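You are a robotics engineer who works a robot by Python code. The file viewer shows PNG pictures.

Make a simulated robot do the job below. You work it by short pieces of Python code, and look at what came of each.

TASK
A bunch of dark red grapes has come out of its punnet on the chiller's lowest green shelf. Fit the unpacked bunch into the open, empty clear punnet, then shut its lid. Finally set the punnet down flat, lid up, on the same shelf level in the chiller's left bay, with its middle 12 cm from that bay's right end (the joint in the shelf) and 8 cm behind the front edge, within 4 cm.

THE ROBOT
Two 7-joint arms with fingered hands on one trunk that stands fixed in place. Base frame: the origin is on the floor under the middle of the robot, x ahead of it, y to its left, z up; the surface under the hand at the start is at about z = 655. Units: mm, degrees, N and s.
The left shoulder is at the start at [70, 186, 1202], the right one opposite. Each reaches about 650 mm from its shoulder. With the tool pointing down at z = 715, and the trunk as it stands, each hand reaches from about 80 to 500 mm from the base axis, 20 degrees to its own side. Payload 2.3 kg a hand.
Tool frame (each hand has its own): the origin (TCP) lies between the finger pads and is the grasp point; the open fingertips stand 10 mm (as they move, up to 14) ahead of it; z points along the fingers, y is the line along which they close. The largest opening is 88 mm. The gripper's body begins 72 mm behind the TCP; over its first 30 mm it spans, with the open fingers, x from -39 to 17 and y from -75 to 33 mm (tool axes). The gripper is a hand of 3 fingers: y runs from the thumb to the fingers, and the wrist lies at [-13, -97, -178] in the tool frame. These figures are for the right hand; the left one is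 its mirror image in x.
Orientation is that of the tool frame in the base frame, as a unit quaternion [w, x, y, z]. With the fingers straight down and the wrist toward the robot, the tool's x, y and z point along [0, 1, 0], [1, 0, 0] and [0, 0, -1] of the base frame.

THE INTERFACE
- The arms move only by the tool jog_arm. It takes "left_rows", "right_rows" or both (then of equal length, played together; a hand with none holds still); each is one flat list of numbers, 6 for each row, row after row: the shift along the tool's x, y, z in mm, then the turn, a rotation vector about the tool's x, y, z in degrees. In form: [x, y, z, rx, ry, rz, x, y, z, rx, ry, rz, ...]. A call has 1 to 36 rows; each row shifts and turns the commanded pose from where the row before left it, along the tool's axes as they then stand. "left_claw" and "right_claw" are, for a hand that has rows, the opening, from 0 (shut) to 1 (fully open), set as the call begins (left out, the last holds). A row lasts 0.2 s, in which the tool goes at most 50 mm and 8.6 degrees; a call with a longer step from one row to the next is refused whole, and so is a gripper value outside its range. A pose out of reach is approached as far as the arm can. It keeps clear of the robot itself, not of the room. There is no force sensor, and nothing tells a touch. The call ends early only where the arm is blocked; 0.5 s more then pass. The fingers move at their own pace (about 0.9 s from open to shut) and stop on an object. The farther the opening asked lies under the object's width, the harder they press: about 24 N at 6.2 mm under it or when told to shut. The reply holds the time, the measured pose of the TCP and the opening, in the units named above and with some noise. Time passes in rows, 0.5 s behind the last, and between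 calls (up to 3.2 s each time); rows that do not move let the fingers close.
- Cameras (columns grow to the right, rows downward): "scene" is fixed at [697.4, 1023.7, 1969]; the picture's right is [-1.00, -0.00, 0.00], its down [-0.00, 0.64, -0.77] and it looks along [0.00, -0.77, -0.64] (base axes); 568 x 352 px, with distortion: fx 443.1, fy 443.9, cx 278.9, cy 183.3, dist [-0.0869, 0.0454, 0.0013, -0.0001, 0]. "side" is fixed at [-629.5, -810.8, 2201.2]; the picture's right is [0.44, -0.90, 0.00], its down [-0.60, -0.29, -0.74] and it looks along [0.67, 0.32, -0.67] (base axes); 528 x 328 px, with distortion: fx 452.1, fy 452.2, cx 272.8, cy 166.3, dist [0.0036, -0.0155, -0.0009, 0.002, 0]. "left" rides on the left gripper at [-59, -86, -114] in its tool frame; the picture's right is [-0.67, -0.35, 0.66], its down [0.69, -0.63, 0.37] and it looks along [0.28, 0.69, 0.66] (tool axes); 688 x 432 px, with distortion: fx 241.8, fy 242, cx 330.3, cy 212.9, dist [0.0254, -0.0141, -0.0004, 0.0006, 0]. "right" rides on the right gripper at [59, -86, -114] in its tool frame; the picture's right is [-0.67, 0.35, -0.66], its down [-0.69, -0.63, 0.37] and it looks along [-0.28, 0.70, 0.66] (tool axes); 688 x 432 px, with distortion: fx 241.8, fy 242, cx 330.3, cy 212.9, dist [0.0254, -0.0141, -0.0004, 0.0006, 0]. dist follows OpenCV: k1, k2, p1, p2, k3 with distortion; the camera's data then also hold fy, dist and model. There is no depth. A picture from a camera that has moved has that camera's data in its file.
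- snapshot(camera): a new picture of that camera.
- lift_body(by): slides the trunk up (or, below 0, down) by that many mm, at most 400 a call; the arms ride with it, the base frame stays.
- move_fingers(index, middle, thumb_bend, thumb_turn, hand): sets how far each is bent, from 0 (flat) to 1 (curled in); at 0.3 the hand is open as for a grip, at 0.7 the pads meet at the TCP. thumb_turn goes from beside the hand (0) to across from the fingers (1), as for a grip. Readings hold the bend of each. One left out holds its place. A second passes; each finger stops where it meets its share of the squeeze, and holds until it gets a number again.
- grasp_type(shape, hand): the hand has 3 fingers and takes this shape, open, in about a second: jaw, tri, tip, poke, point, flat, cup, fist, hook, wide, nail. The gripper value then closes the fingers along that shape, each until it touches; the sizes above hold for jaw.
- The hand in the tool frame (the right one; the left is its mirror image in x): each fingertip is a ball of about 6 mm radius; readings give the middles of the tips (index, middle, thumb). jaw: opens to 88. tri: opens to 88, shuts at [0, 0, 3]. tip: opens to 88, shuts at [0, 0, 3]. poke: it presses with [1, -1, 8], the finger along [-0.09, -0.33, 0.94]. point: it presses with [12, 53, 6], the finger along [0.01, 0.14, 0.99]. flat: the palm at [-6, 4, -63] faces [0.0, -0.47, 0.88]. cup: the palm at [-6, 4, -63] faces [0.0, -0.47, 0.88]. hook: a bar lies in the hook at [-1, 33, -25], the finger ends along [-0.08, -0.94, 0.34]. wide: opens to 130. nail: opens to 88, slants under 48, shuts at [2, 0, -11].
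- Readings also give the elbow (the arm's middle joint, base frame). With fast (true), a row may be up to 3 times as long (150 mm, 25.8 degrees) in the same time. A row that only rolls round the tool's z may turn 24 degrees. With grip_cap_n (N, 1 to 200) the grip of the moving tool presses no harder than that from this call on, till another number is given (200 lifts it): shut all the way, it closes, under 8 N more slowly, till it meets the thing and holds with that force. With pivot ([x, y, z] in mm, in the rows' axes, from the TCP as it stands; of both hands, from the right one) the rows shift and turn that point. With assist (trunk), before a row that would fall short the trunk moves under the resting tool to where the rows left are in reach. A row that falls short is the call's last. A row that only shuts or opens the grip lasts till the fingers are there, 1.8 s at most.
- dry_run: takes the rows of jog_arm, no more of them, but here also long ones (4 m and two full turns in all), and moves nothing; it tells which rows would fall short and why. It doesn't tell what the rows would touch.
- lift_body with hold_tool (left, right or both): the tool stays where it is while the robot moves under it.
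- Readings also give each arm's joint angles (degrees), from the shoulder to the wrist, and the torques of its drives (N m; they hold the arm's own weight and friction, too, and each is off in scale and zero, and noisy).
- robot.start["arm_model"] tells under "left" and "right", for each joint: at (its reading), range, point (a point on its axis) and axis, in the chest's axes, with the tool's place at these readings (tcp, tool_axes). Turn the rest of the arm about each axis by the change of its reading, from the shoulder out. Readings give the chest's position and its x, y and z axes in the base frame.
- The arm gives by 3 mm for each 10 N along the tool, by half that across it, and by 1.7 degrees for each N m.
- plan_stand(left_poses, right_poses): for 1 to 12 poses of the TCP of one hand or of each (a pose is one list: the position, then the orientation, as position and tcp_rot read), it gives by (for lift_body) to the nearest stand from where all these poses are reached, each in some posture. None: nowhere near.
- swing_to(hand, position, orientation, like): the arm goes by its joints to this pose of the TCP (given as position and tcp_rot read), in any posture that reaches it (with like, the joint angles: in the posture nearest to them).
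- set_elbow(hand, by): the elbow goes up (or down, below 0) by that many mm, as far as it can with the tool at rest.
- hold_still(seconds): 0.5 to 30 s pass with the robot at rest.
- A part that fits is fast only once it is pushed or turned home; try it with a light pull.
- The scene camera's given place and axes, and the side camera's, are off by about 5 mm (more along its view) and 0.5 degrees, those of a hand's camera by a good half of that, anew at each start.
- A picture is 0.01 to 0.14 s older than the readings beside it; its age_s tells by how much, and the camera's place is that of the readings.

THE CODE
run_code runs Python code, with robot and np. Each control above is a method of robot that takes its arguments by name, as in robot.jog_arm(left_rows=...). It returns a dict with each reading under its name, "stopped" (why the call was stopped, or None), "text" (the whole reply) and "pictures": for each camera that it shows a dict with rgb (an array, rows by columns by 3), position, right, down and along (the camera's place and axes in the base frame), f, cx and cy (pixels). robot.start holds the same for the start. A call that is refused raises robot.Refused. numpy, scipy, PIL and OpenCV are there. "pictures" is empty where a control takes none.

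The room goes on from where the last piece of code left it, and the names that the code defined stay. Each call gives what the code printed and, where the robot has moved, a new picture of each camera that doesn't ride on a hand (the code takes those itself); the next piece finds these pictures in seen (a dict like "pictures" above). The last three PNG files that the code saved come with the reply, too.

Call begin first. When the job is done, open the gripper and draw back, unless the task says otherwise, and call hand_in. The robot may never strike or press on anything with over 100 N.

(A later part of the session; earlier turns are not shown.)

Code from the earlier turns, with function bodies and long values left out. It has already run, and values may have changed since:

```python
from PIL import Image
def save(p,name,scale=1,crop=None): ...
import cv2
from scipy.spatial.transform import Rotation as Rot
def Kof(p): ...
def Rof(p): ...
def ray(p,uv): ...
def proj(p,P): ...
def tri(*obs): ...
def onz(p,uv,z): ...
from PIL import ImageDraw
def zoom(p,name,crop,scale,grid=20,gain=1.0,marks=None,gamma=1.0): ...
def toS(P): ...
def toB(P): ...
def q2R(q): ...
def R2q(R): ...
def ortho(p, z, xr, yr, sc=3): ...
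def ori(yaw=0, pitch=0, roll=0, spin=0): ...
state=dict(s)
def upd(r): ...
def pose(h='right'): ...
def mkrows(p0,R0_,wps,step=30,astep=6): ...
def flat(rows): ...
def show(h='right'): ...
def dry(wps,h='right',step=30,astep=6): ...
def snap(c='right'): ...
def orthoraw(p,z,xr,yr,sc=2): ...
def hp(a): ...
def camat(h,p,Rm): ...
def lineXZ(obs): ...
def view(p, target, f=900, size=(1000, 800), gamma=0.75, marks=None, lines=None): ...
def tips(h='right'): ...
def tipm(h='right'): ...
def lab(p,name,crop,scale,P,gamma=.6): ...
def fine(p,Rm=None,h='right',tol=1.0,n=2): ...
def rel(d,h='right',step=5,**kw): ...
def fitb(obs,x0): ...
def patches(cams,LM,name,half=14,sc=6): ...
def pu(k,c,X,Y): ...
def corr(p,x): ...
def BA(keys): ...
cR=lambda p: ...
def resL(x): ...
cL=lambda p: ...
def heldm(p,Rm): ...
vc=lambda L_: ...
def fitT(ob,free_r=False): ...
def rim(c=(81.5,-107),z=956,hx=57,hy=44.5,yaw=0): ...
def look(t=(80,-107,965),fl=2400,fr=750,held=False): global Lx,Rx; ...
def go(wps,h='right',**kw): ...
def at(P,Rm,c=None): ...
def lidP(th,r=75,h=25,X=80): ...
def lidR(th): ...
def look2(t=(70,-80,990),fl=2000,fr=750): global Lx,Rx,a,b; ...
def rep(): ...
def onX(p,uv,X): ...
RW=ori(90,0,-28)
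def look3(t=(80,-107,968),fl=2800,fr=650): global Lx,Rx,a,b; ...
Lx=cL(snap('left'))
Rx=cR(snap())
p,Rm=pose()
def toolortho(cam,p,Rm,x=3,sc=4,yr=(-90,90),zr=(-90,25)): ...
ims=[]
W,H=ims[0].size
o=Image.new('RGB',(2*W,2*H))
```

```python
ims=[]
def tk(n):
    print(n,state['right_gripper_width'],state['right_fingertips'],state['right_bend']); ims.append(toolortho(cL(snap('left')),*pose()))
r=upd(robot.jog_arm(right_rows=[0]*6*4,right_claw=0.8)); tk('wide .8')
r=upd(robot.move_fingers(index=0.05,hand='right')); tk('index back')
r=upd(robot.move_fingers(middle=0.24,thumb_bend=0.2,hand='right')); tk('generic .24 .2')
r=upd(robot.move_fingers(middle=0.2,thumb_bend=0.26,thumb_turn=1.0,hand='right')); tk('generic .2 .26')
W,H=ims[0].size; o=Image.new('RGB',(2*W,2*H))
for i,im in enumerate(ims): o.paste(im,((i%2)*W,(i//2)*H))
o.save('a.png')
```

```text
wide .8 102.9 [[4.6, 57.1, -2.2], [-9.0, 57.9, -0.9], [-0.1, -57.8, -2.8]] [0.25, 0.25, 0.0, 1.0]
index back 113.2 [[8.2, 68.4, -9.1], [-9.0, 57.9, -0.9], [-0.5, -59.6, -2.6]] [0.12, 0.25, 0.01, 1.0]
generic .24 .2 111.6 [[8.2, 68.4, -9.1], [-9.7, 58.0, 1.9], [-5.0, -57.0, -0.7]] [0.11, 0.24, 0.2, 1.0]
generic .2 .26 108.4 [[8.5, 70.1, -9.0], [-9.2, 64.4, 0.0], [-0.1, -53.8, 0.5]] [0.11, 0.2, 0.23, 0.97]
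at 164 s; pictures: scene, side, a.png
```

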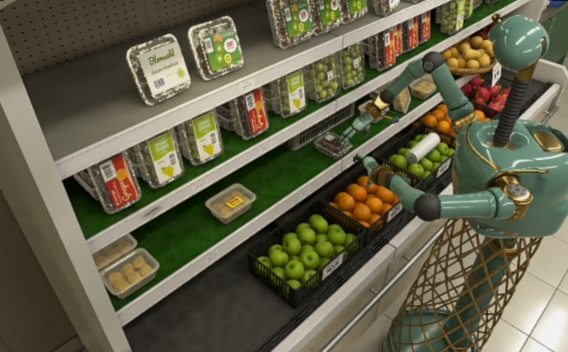

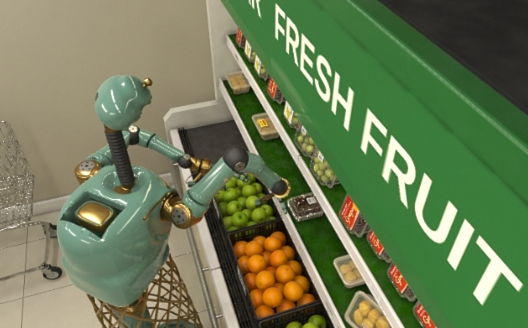

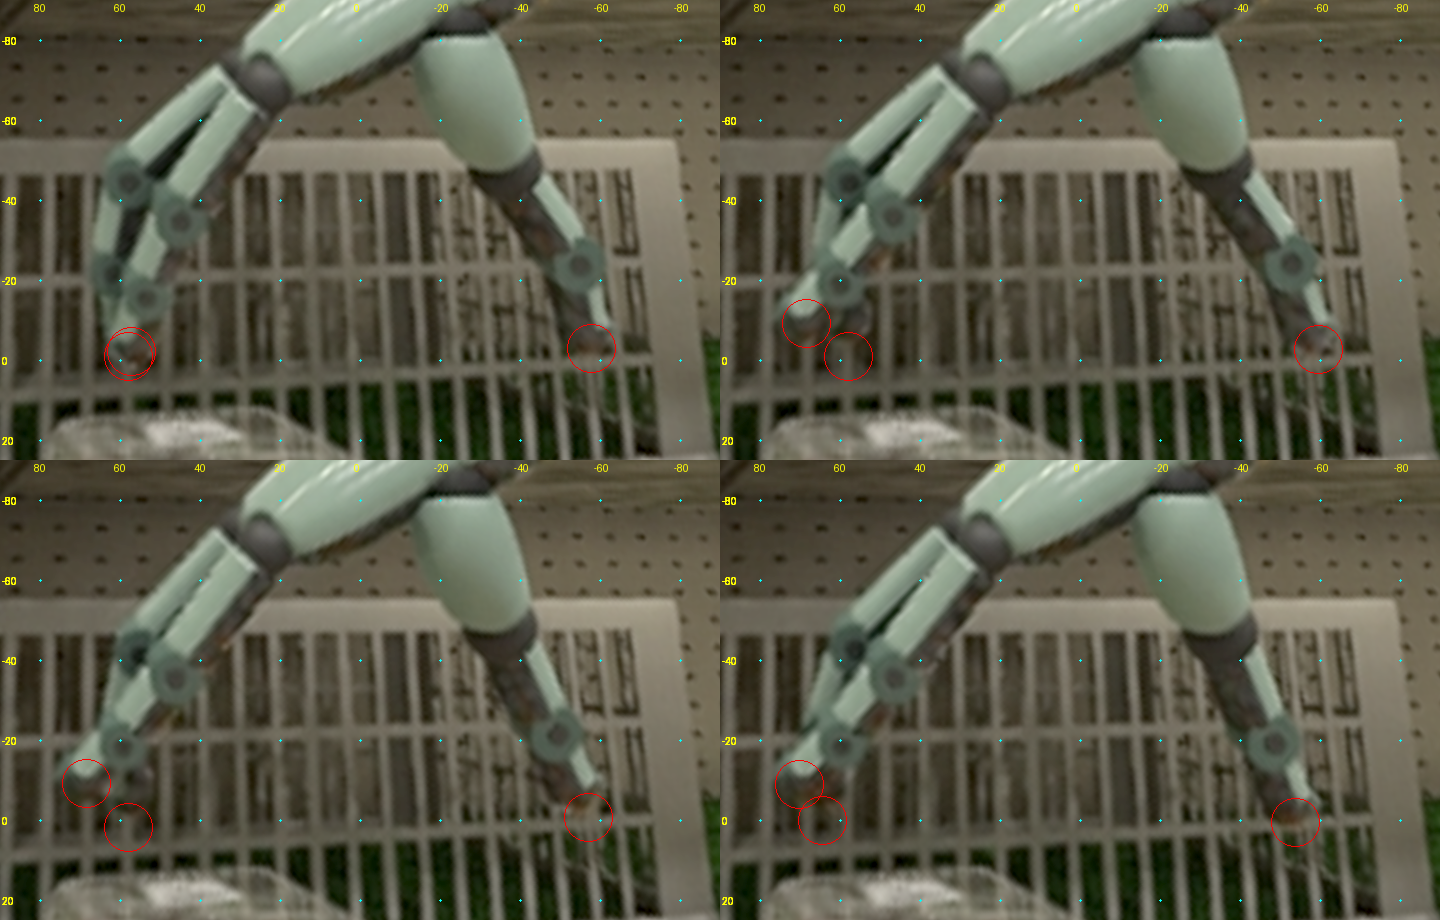

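```python
r=upd(robot.grasp_type(shape='wide',hand='right')); r=upd(robot.jog_arm(right_rows=[0]*6*2,right_claw=1.0))
go([((10,-90,1015),ori(50,0,0))],step=15,astep=5); Q1=cR(snap())
go([((20,-42,1000),RW)],step=15,astep=5); Q2=cR(snap()); QL=cL(snap('left'))
ims=[ortho(p,958,(-10,170),(-120,40),4) for p in (Q1,Q2)]
W,H=ims[0].size; o=Image.new('RGB',(2*W,H))
for i,im in enumerate(ims): o.paste(im,((i%2)*W,(i//2)*H))
o.save('a.png'); view(Q2,(60,-42,960),f=1000).save('b.png')
```

```text
right t 166.9 pos [  12.5  -86.7 1014.1] z [-0.004 -0.    -1.   ] y [ 0.642  0.766 -0.003] w 129.8 elbow [-193.  -142.5 1346.9] wrist [ -39. -169. 1192.] q [142.9, 25.4, -41.8, 99.3, -103.6, 37.1, 65.8] chest z 1198.3 stopped None
right t 169.3 pos [ 19.  -43.5 999. ] z [ 0.47  -0.002 -0.882] y [-0.008  1.    -0.006] w 129.8 elbow [-183.8 -184.3 1335.5] wrist [ -53. -140. 1163.] q [146.9, 36.9, -26.3, 103.1, -98.5, 25.4, 4.9] chest z 1196.2 stopped None
at 169 s; pictures: scene, side, a.png, b.png
```

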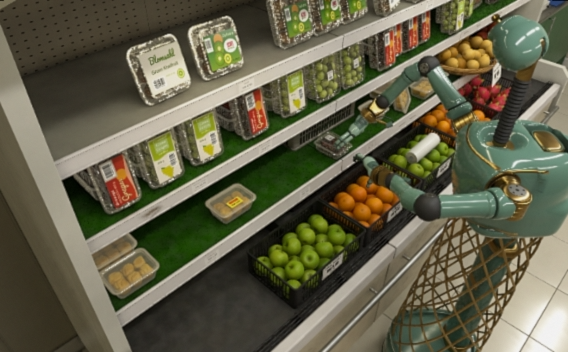

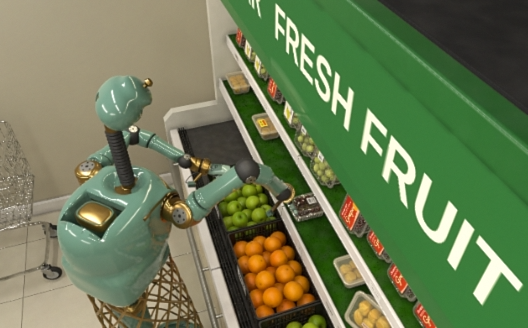

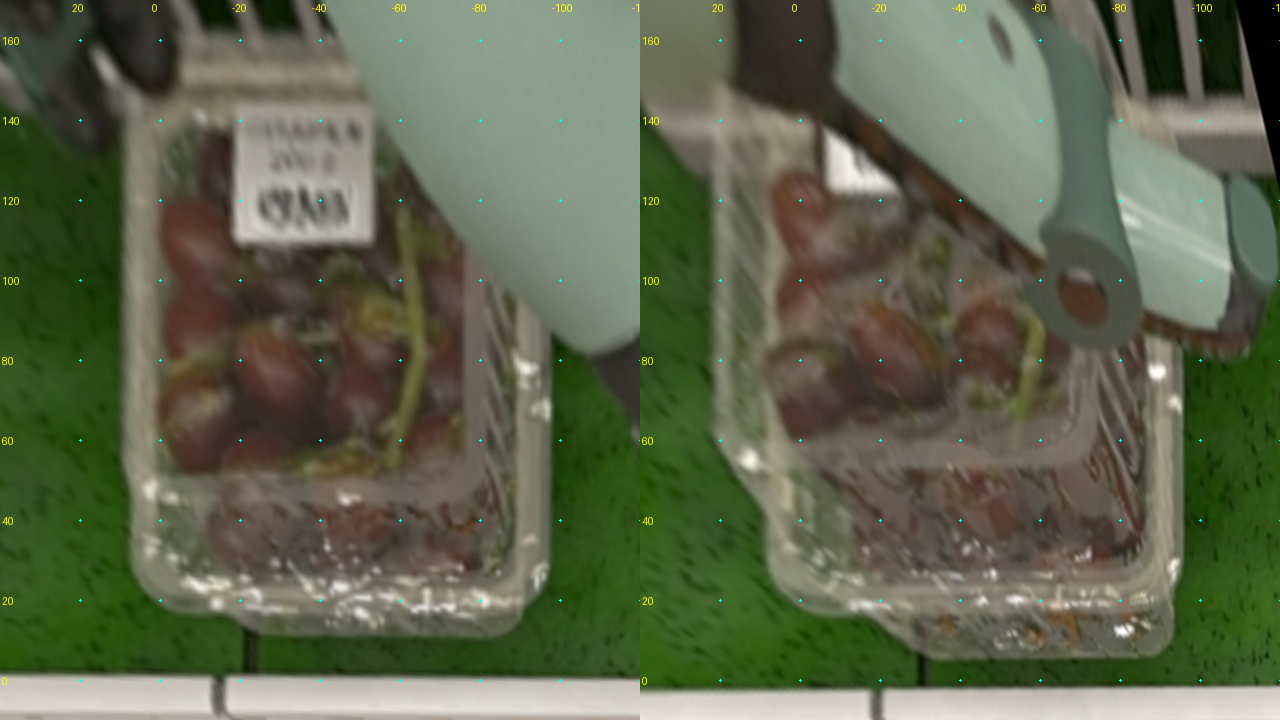

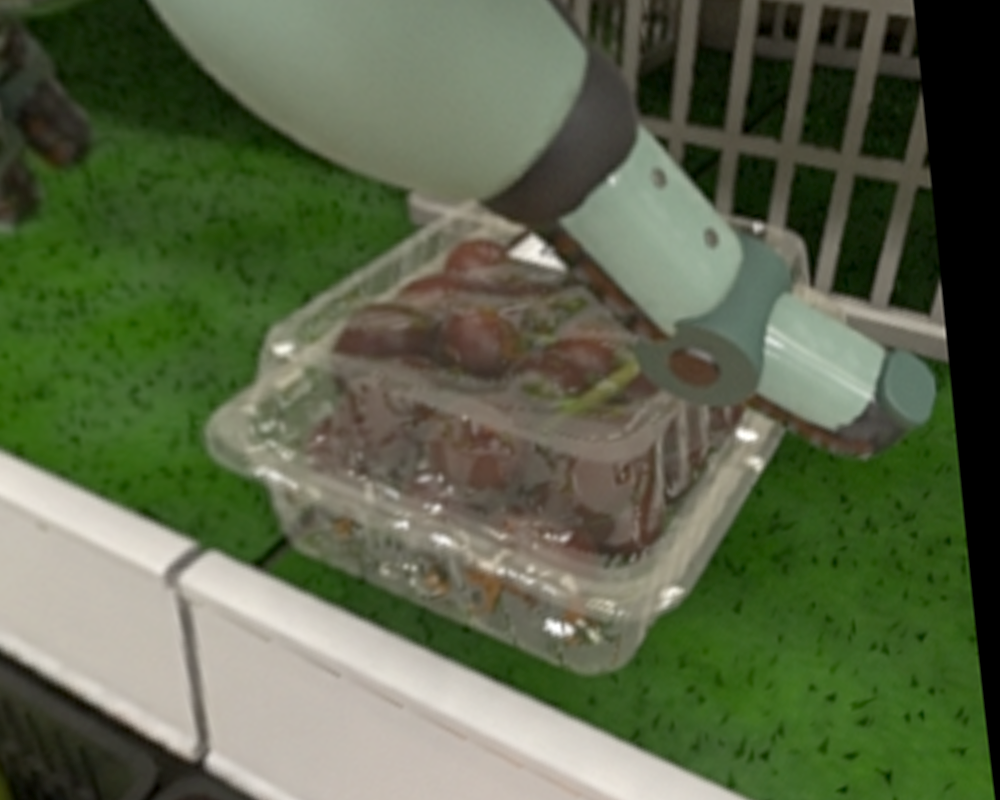

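```python
go([((72,-45.5,982),RW),((85,-45.5,960),RW)],step=7); print(state['right_joint torques'])
fine((87,-45.5,953),RW); show(); print(state['right_joint torques'])
r=upd(robot.jog_arm(right_rows=[0]*6*3,right_claw=0.87,grip_cap_n=6)); print(state['right_fingertips'],state['right_joint torques'])
p,Rm=pose(); go([((87,-45.5,949),None)],step=1.5); print(state['right_fingertips'],tips().round(1),state['right_joint torques'])
def sect(c=(-45),X=75,dz=0):
    return [(X,c+y,z+dz) for y,z in((40,925),(45,957),(52,957),(52,960),(44,960),(39,979),(-39,979),(-44,960),(-52,960),(-52,957),(-45,957),(-40,925))]
Lx=cL(snap('left')); Rx=cR(snap()); view(Lx,(80,-45,968),f=2800,marks=tipm()).save('a.png'); view(Rx,(80,-45,968),f=650).save('b.png')
```

```text
right t 172.1 pos [ 83.6 -45.7 961.5] z [ 0.473 -0.001 -0.881] y [0.002 1.    0.   ] w 129.8 elbow [-147.9 -154.4 1274.3] wrist [  11. -143. 1124.] q [122.9, 38.6, -21.0, 74.7, -104.7, 36.7, 20.2] chest z 1196.9 stopped None
[5.84, -1.98, 0.4, -1.51, 0.32, 0.19, -0.02]
right t 173.8 pos [ 87.3 -46.1 955.1] z [ 0.473 -0.001 -0.881] y [0.002 1.    0.   ] w 129.8 elbow [-150.2 -151.1 1268.3] wrist [  14. -143. 1118.] q [120.3, 38.8, -20.0, 72.4, -104.4, 37.2, 20.6] chest z 1196.9 stopped None
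[5.77, -1.69, 0.19, -1.6, 0.34, 0.2, -0.01]
[[4.7, 61.8, -6.6], [-8.6, 61.7, -4.8], [0.6, -63.3, -5.4]] [5.87, -2.56, 0.44, -1.64, 0.29, 0.22, -0.01]
right t 178.5 pos [ 86.8 -47.8 949. ] z [ 0.464  0.001 -0.886] y [0.002 1.    0.003] w 113.0 elbow [-146.1 -149.9 1257.3] wrist [  16. -145. 1112.] q [118.1, 39.1, -19.6, 70.4, -104.5, 38.3, 21.6] chest z 1196.5 stopped None
[[4.9, 62.6, -5.6], [-8.6, 61.7, -4.8], [0.6, -63.3, -5.4]] [[  80.    14.8  951.9]
 [  92.4   13.9  957.4]
 [  83.6 -111.1  953.3]] [4.62, -1.91, -0.23, -1.37, 0.15, -0.17, -0.01]
at 179 s; pictures: scene, side, a.png, b.png
```

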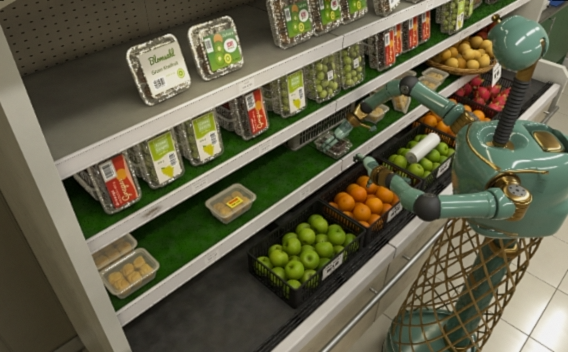

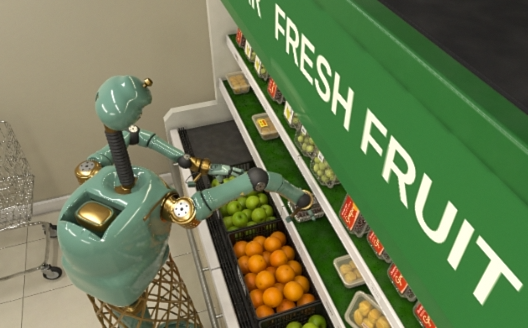

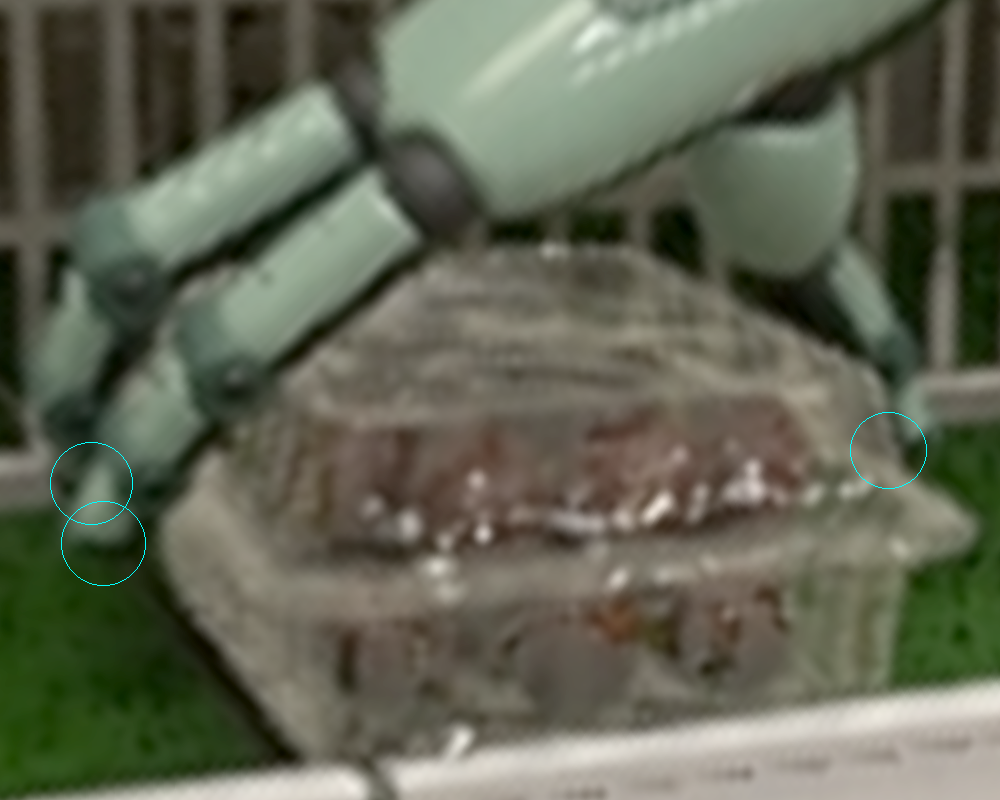

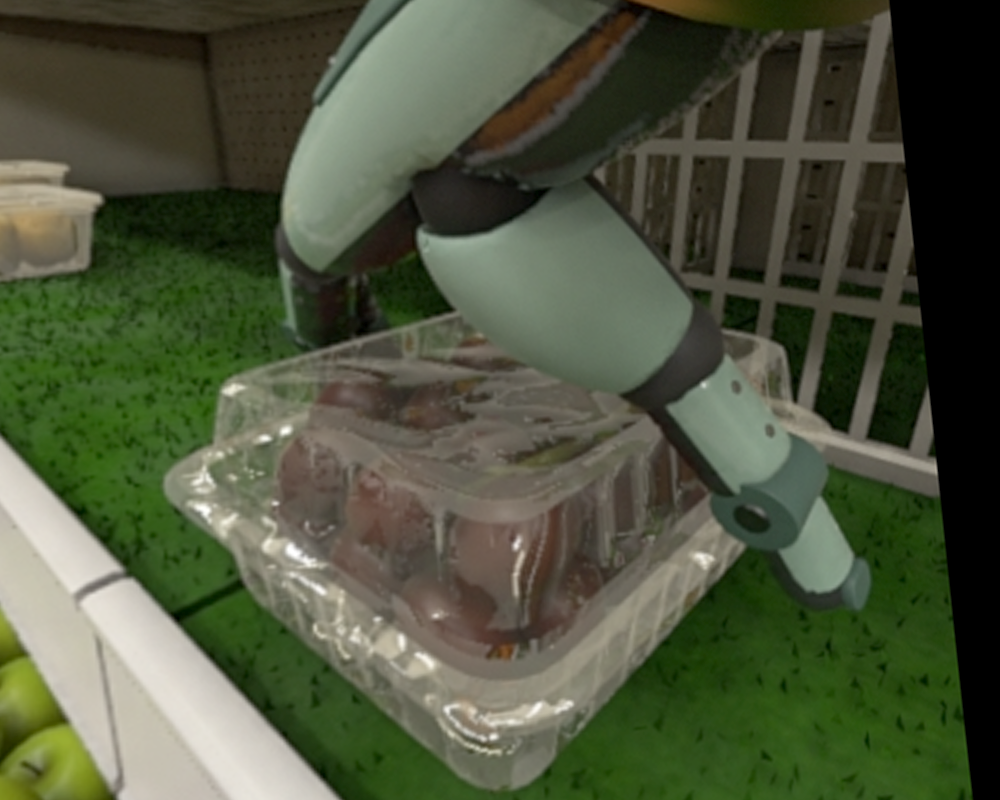

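```python
r=upd(robot.jog_arm(right_rows=[0]*6*6,right_claw=0.0,grip_cap_n=8)); show(); print(state['right_fingertips'],state['right_bend'],tips().round(1),state['right_joint torques'])
Lx=cL(snap('left')); Rx=cR(snap()); view(Lx,(80,-45,968),f=2800,marks=tipm()).save('a.png'); view(Rx,(80,-45,968),f=650).save('b.png')
```

```text
right t 179.9 pos [ 87.3 -47.2 950.1] z [ 0.463  0.001 -0.887] y [0.001 1.    0.001] w 106.8 elbow [-146.1 -149.9 1257.3] wrist [  16. -144. 1114.] q [118.1, 39.0, -19.7, 70.2, -104.7, 38.5, 22.0] chest z 1196.5 stopped None
[[4.9, 58.9, -3.9], [-8.3, 58.3, -2.3], [-0.7, -56.9, -3.1]] [0.24, 0.25, 0.0, 1.0] [[  81.1   11.7  951.4]
 [  93.6   11.1  956.1]
 [  86.4 -104.1  953.1]] [3.48, -1.22, -0.5, -1.02, -0.06, -0.12, 0.04]
at 180 s; pictures: scene, side, a.png, b.png
```

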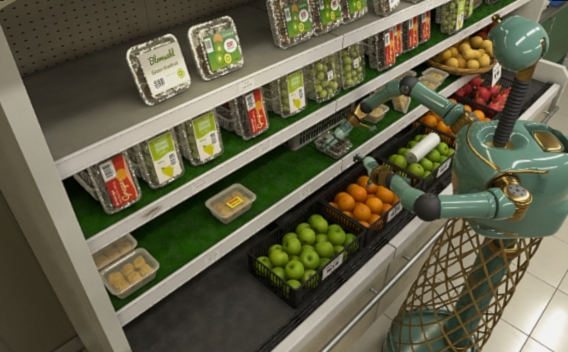

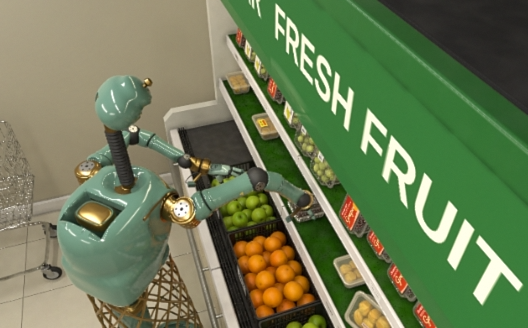

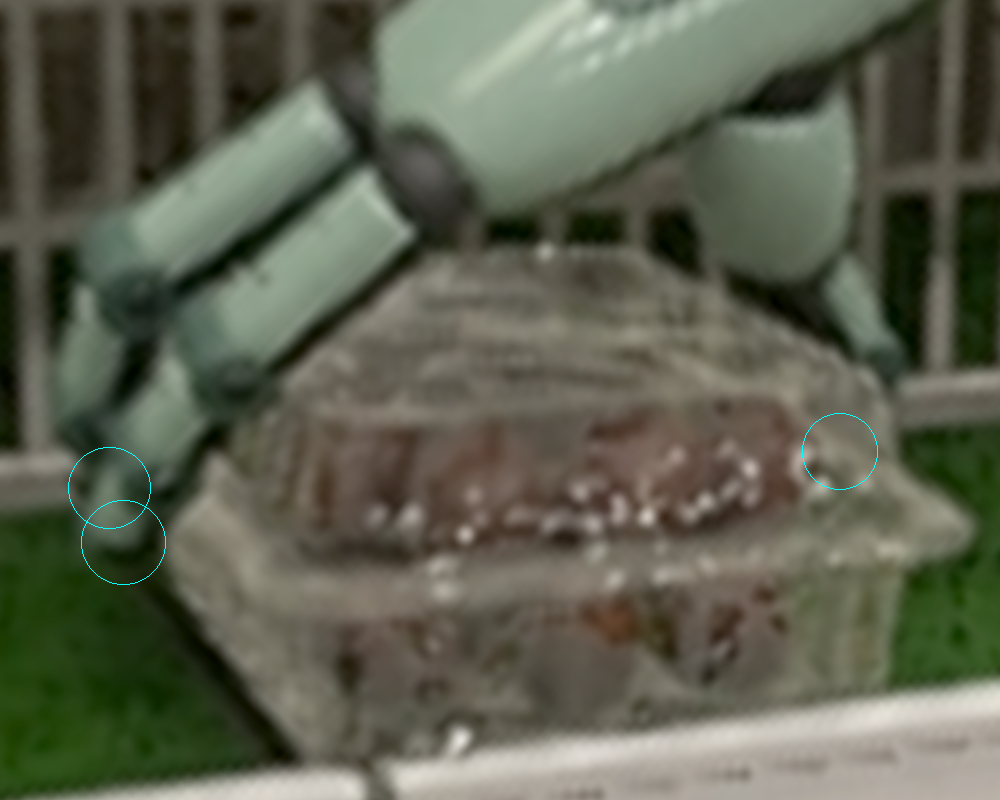

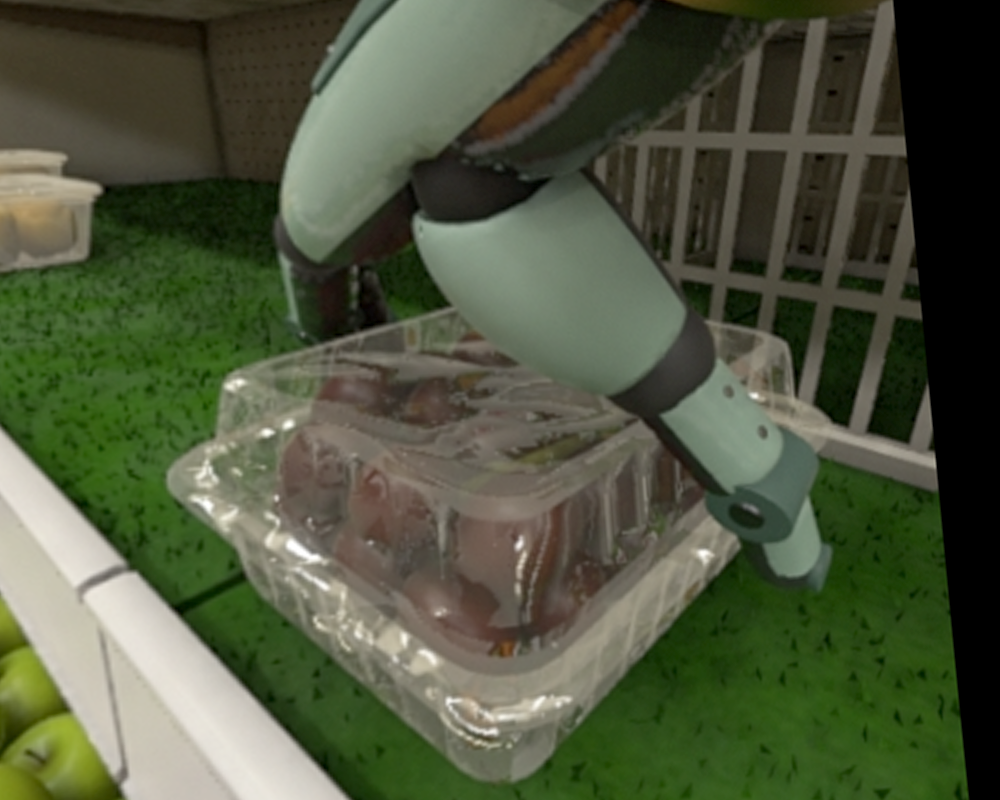

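```python
def gap(): f=state['right_fingertips']; return round(f[1][1]-f[2][1],1)
def st(n): print(n,'t',state['t'],pose()[0].round(1),'gap',gap(),state['right_fingertips'],state['right_joint torques'])
pics=[]
rel((0,0,12),step=3,quiet=True); st('lift'); pics.append(cL(snap('left')))
ok=gap()>102
if ok:
    for Y in (-20,15,50,85,119):
        r=go([((86,Y,962),None)],step=9,quiet=True); st('Y%d'%Y)
        if gap()<100 or r['stopped']: print('slipped/stopped'); break
Lx=cL(snap('left')); Rx=cR(snap()); p,_=pose()
view(pics[0],(80,-45,968),f=2400).save('a.png'); view(Rx,(80,p[1],968),f=600).save('b.png')
```

```text
lift t 181.8 [ 87. -47. 962.] gap 109.2 [[4.5, 55.3, -1.7], [-8.7, 54.1, 0.9], [-0.3, -55.1, -0.7]] [4.57, -3.1, 1.18, -1.86, 0.26, 0.32, 0.06]
Y-20 t 183.2 [ 84.2 -28.4 964.9] gap 106.4 [[4.9, 48.8, 1.0], [-9.3, 48.4, 1.6], [-4.6, -58.0, -2.5]] [3.49, -5.96, 7.17, 0.39, 0.91, 2.88, 0.51]
STOP t: 184.4
left_position: [396.9, -160.8, 1018.9]
left_tcp_rot: [0.28, 0.939, 0.19, 0.057]
left_gripper_width: 87.8
left_shape: jaw
left_bend: [0.3, 0.3, 0.3, 0.97]
left_fingertips: [[-5.0, 49.5, 1.5], [9.2, 50.4, 3.2], [0.5, -50.1, 0.8]]
left_joint angles: [90.1, 10.1, 68.8, 93.3, -3.5, 15.3, -81.6]
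left_joint torques: [7.0, 0.01, 3.25, 0.13, -0.04, 0.12, 0.07]
left_elbow: [300.3, 204.1, 1188.2]
right_position: [494.4, -405.4, 973.4]
right_tcp_rot: [0.215, 0.374, 0.894, -0.119]
right_gripper_width: 97.9
right_shape: wide
right_bend: [0.32, 0.3, 0.0, 1.0]
right_fingertips: [[5.3, 49.9, 1.6], [-8.9, 50.9, 1.7], [-6.4, -61.1, -4.4]]
right_joint angles: [117.8, 29.3, -19.8, 68.2, -107.2, 33.8, 33.3]
right_joint torques: [2.86, -5.63, 7.03, 0.13, 1.12, 2.69, 0.43]
right_elbow: [253.8, -301.2, 1269.7]
right joints allow a turn about the tool's z of: [10.0, -40.0]
trunk travel left (down, up): [-756.0, 84.0]
chest position: [-6.5, -3.0, 1197.8]
chest axes: [[1.0, -0.0016, 0.0054], [0.0016, 1.0, 0.0031], [-0.0054, -0.0031, 1.0]]
stopped in row 4 (right hand): the arm was blocked; the commanded pose is now the measured one
NOTE ['stopped in row 4 (right hand): the arm was blocked; the commanded pose is now the measured one']
Y15 t 184.4 [ 87.7 -13.6 973.4] gap 112.0 [[5.3, 49.9, 1.6], [-8.9, 50.9, 1.7], [-6.4, -61.1, -4.4]] [2.86, -5.63, 7.03, 0.13, 1.12, 2.69, 0.43]
slipped/stopped
at 185 s; pictures: scene, side, a.png, b.png
```

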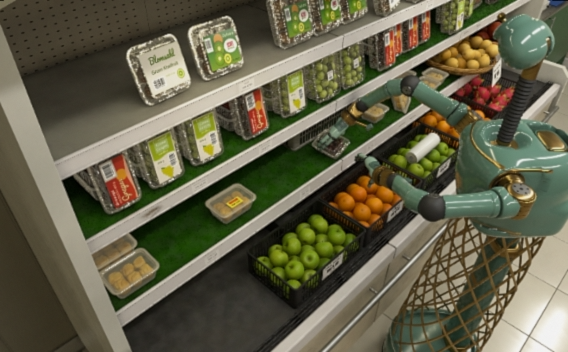

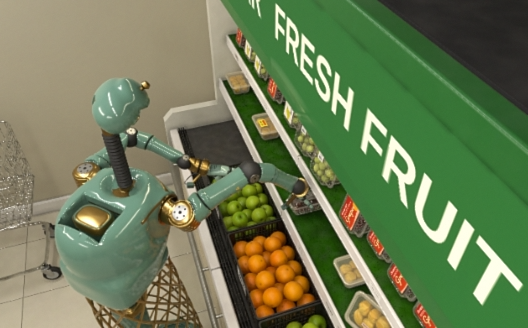

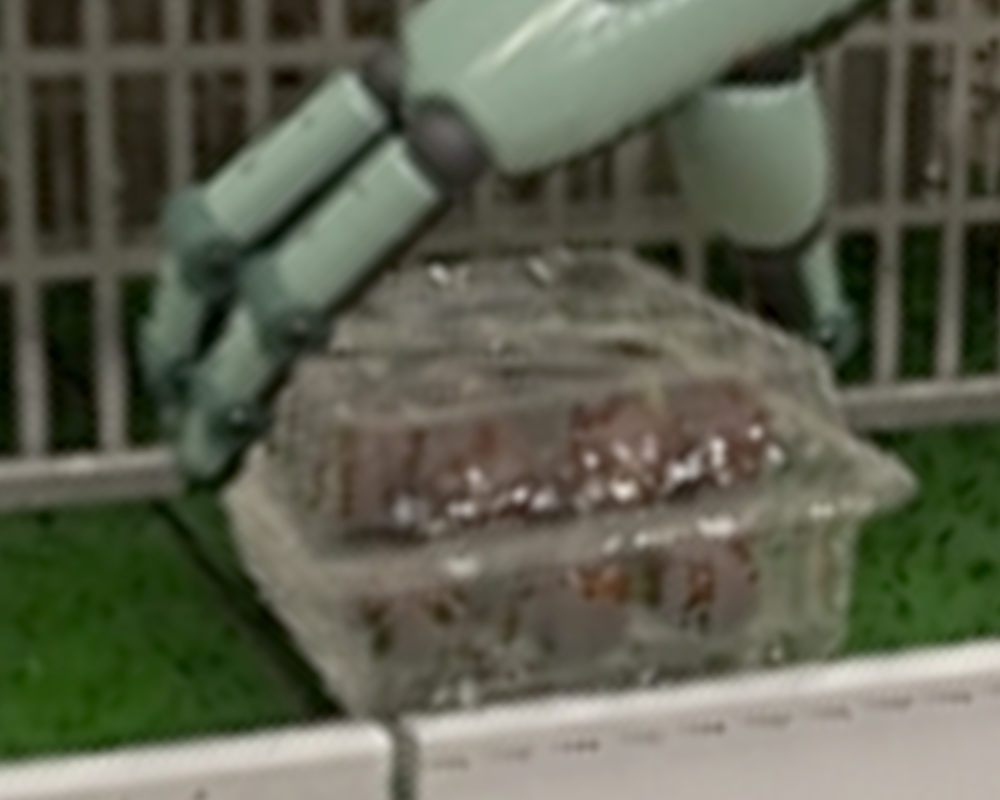

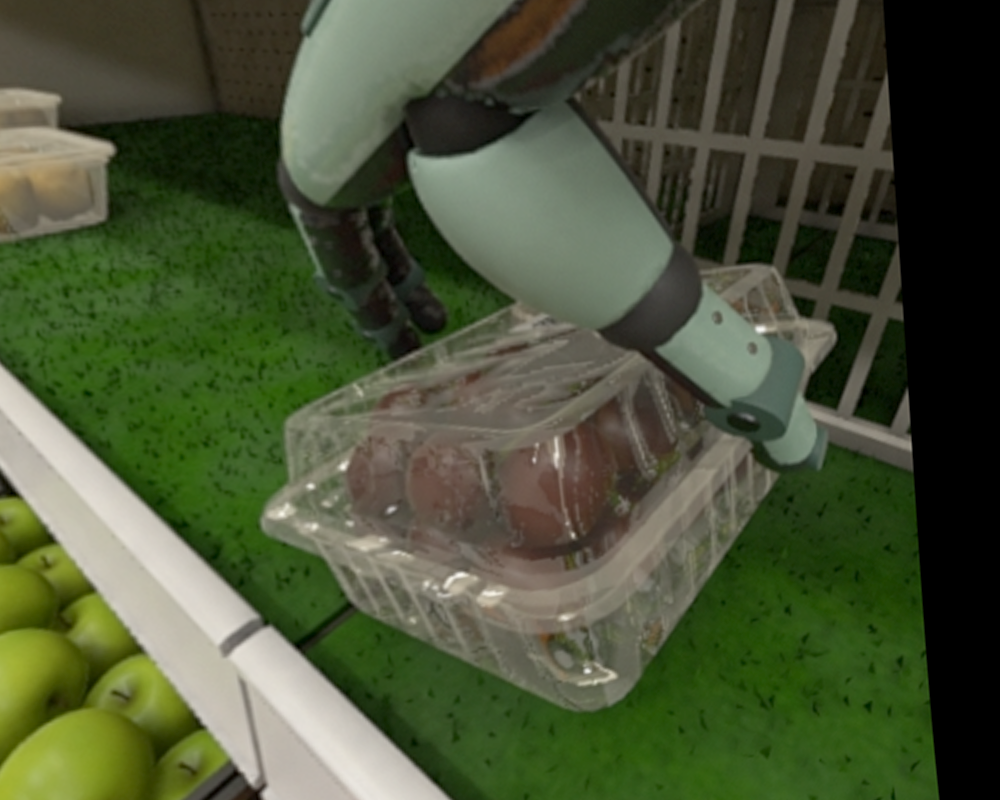

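```python
rel((0,-6,-2),step=2,quiet=True); st('relieve')
r=upd(robot.move_fingers(index=0.1,middle=0.1,hand='right')); st('fingers')
rel((0,-14,-5),step=2,quiet=True); st('back1')
rel((-1,-14,-2),step=2,quiet=True); st('back2')
Lx=cL(snap('left')); Rx=cR(snap()); view(Lx,(80,-45,968),f=2400,marks=tipm()).save('a.png'); view(Rx,(80,-45,968),f=600).save('b.png')
```

```text
relieve t 188.4 [ 85.9 -22.7 968.5] gap 107.2 [[5.3, 48.7, 2.0], [-8.7, 49.5, 2.3], [-5.0, -57.7, -1.5]] [3.65, -5.29, 6.45, -0.62, 0.93, 2.61, 0.41]
fingers t 189.8 [ 84.9 -18.9 969.9] gap 128.2 [[6.5, 64.3, -5.7], [-10.0, 66.5, -2.2], [-6.8, -61.7, -5.3]] [4.41, -3.71, 4.27, -0.7, 0.73, 1.37, 0.23]
back1 t 191.9 [ 88.2 -31.3 960.7] gap 137.9 [[8.1, 62.3, -4.2], [-9.9, 77.2, -6.1], [-5.9, -60.7, -2.9]] [5.5, -3.49, 3.01, -1.22, 0.6, 0.93, 0.04]
back2 t 193.9 [ 88.4 -42.4 957.5] gap 137.0 [[8.4, 66.1, -6.9], [-9.9, 77.2, -6.1], [-5.9, -59.8, -3.8]] [5.75, -2.65, 0.35, -1.66, 0.26, 0.17, 0.05]
at 194 s; pictures: scene, side, a.png, b.png
```

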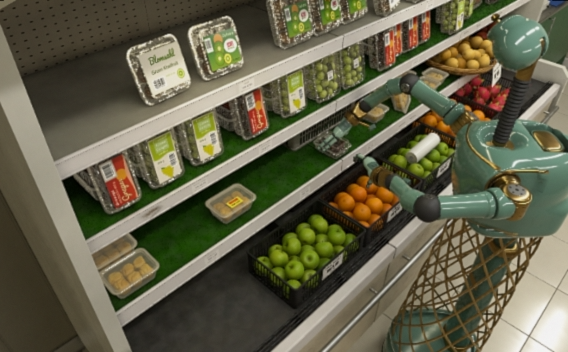

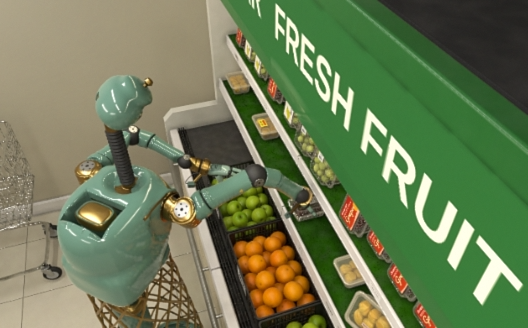

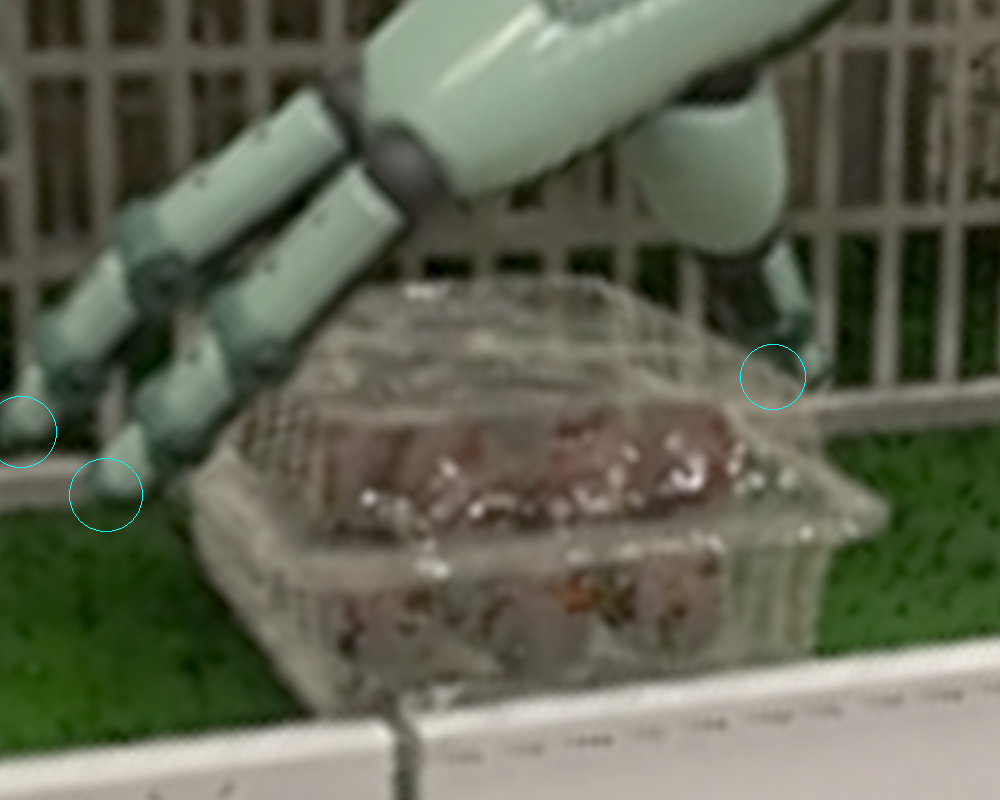

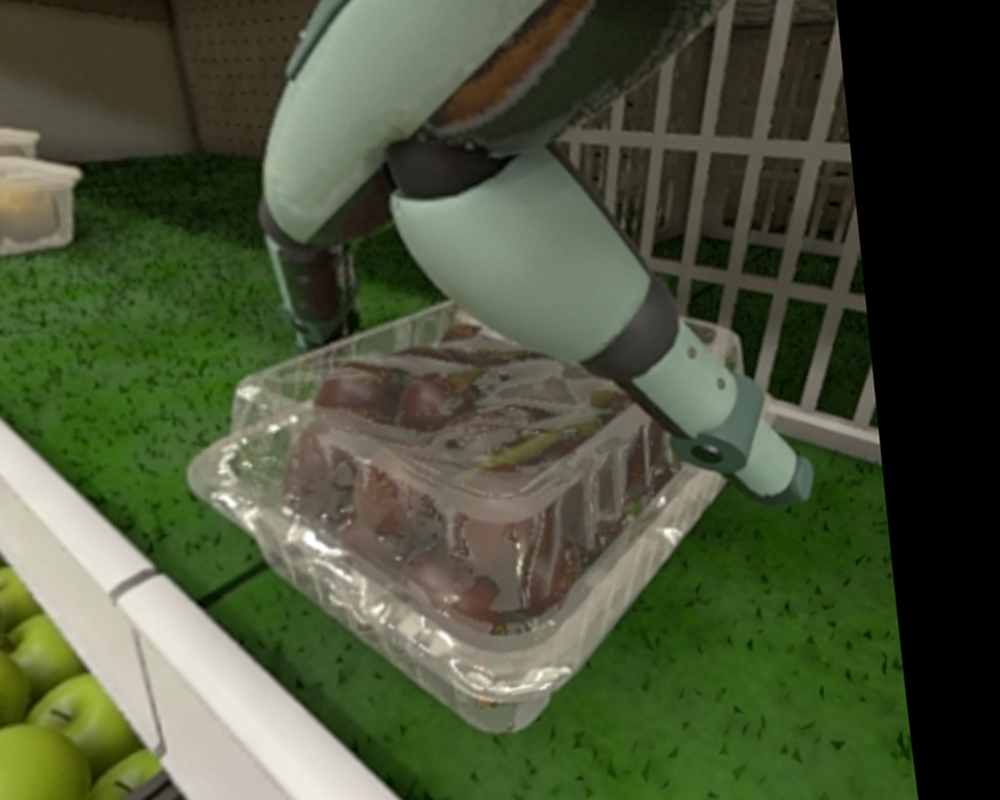

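```python
rel((-3,0,6),step=3,quiet=True); rel((-10,0,16),step=5,quiet=True)
p,Rm=pose(); go([(p+[-25,0,15],None),((-10,-50,1020),ori(75,0,-15))],step=10,astep=4)
ims=[]
r=upd(robot.grasp_type(shape='wide',hand='right')); r=upd(robot.jog_arm(right_rows=[0]*6*4,right_claw=1.0,grip_cap_n=200)); tk('wide 1')
r=upd(robot.jog_arm(right_rows=[0]*6*4,right_claw=0.8))
r=upd(robot.move_fingers(index=0.0,middle=0.12,hand='right')); r=upd(robot.hold_still(seconds=1.5)); tk('index 0, middle .12')
r=upd(robot.move_fingers(middle=0.25,hand='right')); tk('middle .25')
r=upd(robot.move_fingers(middle=0.33,hand='right')); tk('middle .33')
W,H=ims[0].size; o=Image.new('RGB',(2*W,2*H))
for i,im in enumerate(ims): o.paste(im,((i%2)*W,(i//2)*H))
o.save('a.png')
```

```text
right t 198.7 pos [ -11.   -49.4 1020.8] z [ 0.255 -0.071 -0.964] y [ 0.259  0.966 -0.002] w 119.3 elbow [-205.4 -156.9 1363.6] wrist [ -69. -134. 1196.] q [150.4, 25.7, -32.5, 109.4, -100.1, 27.4, 31.9] chest z 1198.6 stopped None
wide 1 130.0 [[5.2, 70.7, -11.6], [-8.8, 70.2, -11.1], [-0.2, -70.9, -12.5]] [0.13, 0.16, 0.0, 1.0]
index 0, middle .12 126.3 [[9.3, 80.6, -21.2], [-9.5, 75.5, -5.1], [-0.6, -57.3, -2.3]] [0.0, 0.12, 0.21, 1.0]
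middle .25 125.8 [[9.3, 80.6, -21.2], [-8.9, 58.6, 1.9], [-0.6, -57.3, -2.3]] [0.0, 0.25, 0.14, 1.0]
middle .33 125.8 [[9.3, 80.6, -21.2], [-8.8, 47.4, 3.2], [-0.6, -57.3, -2.3]] [0.0, 0.33, 0.09, 1.0]
at 207 s; pictures: scene, side, a.png
```

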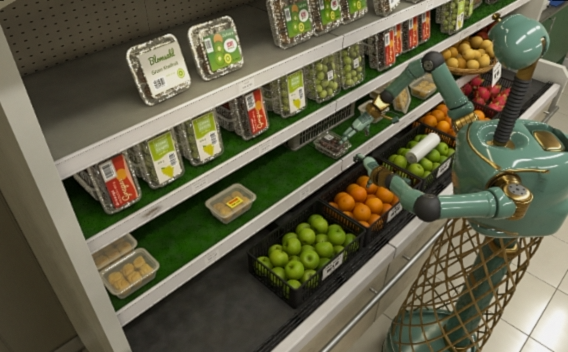

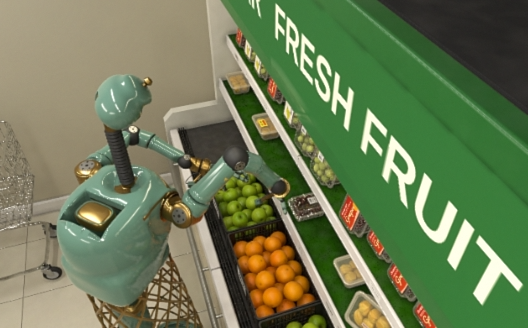

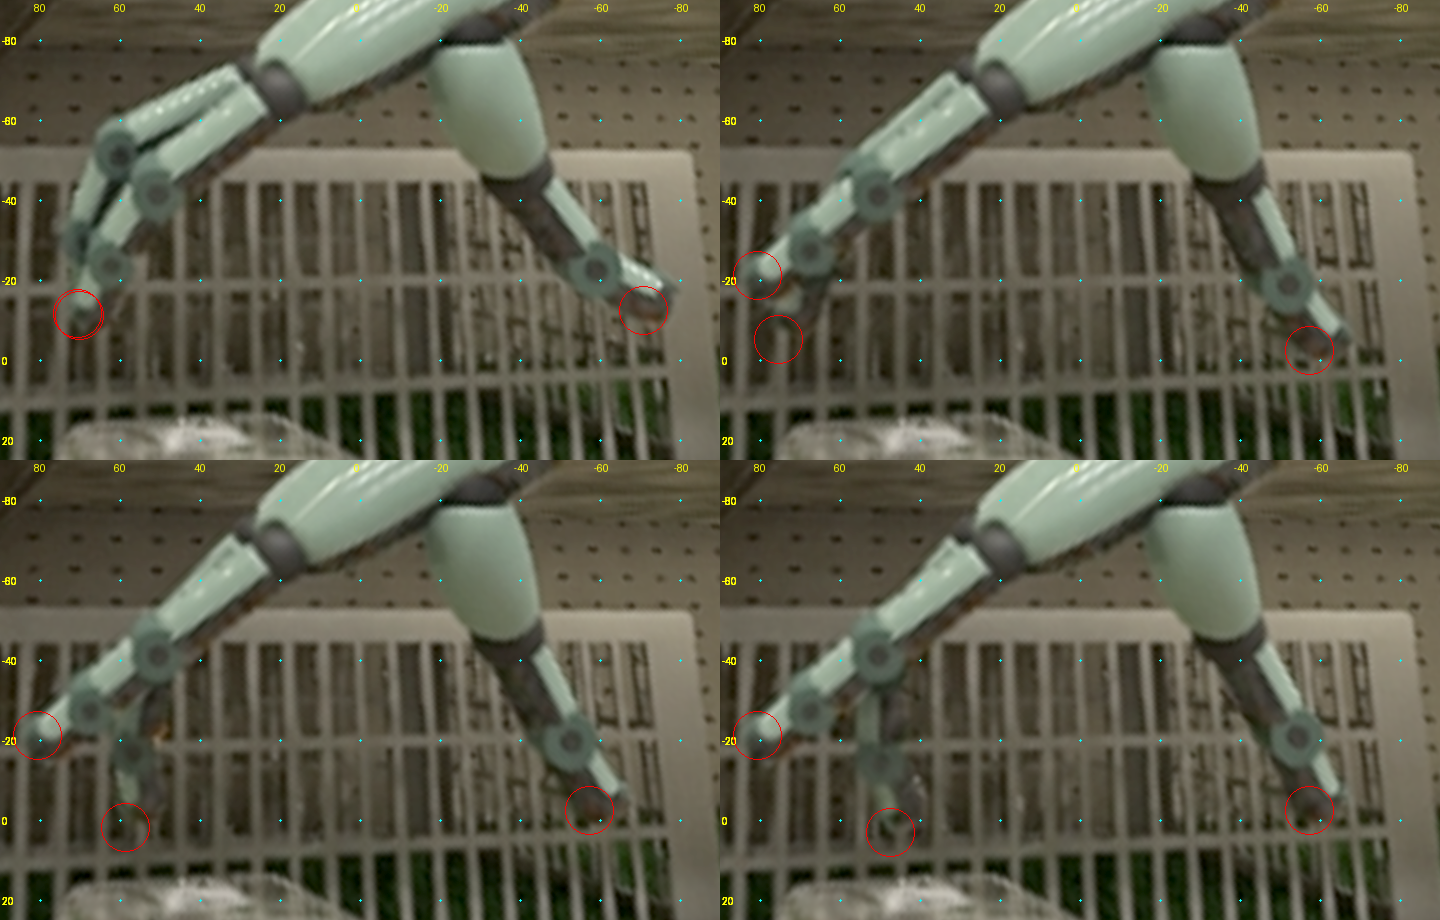

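```python
ims=[]
r=upd(robot.grasp_type(shape='wide',hand='right')); r=upd(robot.jog_arm(right_rows=[0]*6*4,right_claw=0.9,grip_cap_n=12))
r=upd(robot.jog_arm(right_rows=[0]*6*6,right_claw=0.8)); tk('wide .8')
r=upd(robot.move_fingers(index=0.0,middle=0.14,hand='right')); r=upd(robot.hold_still(seconds=1.5)); tk('preset')
W,H=ims[0].size; o=Image.new('RGB',(2*W,H))
for i,im in enumerate(ims): o.paste(im,((i%2)*W,(i//2)*H))
o.save('a.png')
go([((10,-90,1015),ori(50,0,0))],step=15,astep=5); Q1=cR(snap())
RW2=Rot.from_euler('x',-1.5,degrees=True).as_matrix()@RW; print(RW2[:,1])
go([((20,-42,1000),RW2)],step=15,astep=5); Q2=cR(snap())
ims=[ortho(p,958,(-10,170),(-120,40),4) for p in (Q1,Q2)]
W,H=ims[0].size; o=Image.new('RGB',(2*W,H))
for i,im in enumerate(ims): o.paste(im,((i%2)*W,(i//2)*H))
o.save('b.png'); print(state['right_fingertips'])
```

```text
wide .8 104.4 [[5.5, 57.7, -3.4], [-8.9, 57.6, -1.0], [0.2, -58.6, -2.5]] [0.25, 0.25, 0.03, 1.0]
preset 114.2 [[8.9, 69.7, -9.6], [-8.6, 72.5, -3.6], [0.1, -58.9, -3.2]] [0.1, 0.14, 0.1, 1.0]
right t 215.6 pos [   8.3  -90.6 1013.2] z [-0.004 -0.002 -1.   ] y [ 0.64   0.768 -0.004] w 115.1 elbow [-192.5 -146.1 1348.3] wrist [ -43. -173. 1192.] q [143.5, 26.1, -42.1, 100.3, -103.1, 36.7, 64.0] chest z 1199.9 stopped None
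[ 1.66533454e-16  9.99657325e-01 -2.61769483e-02]
right t 218.2 pos [  19.   -41.1 1003.7] z [ 0.468 -0.022 -0.883] y [ 0.001  1.    -0.025] w 115.7 elbow [-184.1 -178.5 1334.5] wrist [ -53. -134. 1169.] q [146.9, 36.3, -25.4, 102.8, -99.4, 23.8, 6.6] chest z 1197.2 stopped None
[[7.5, 72.3, -10.5], [-8.6, 72.5, -3.6], [0.1, -58.9, -3.2]]
at 218 s; pictures: scene, side, a.png, b.png
```

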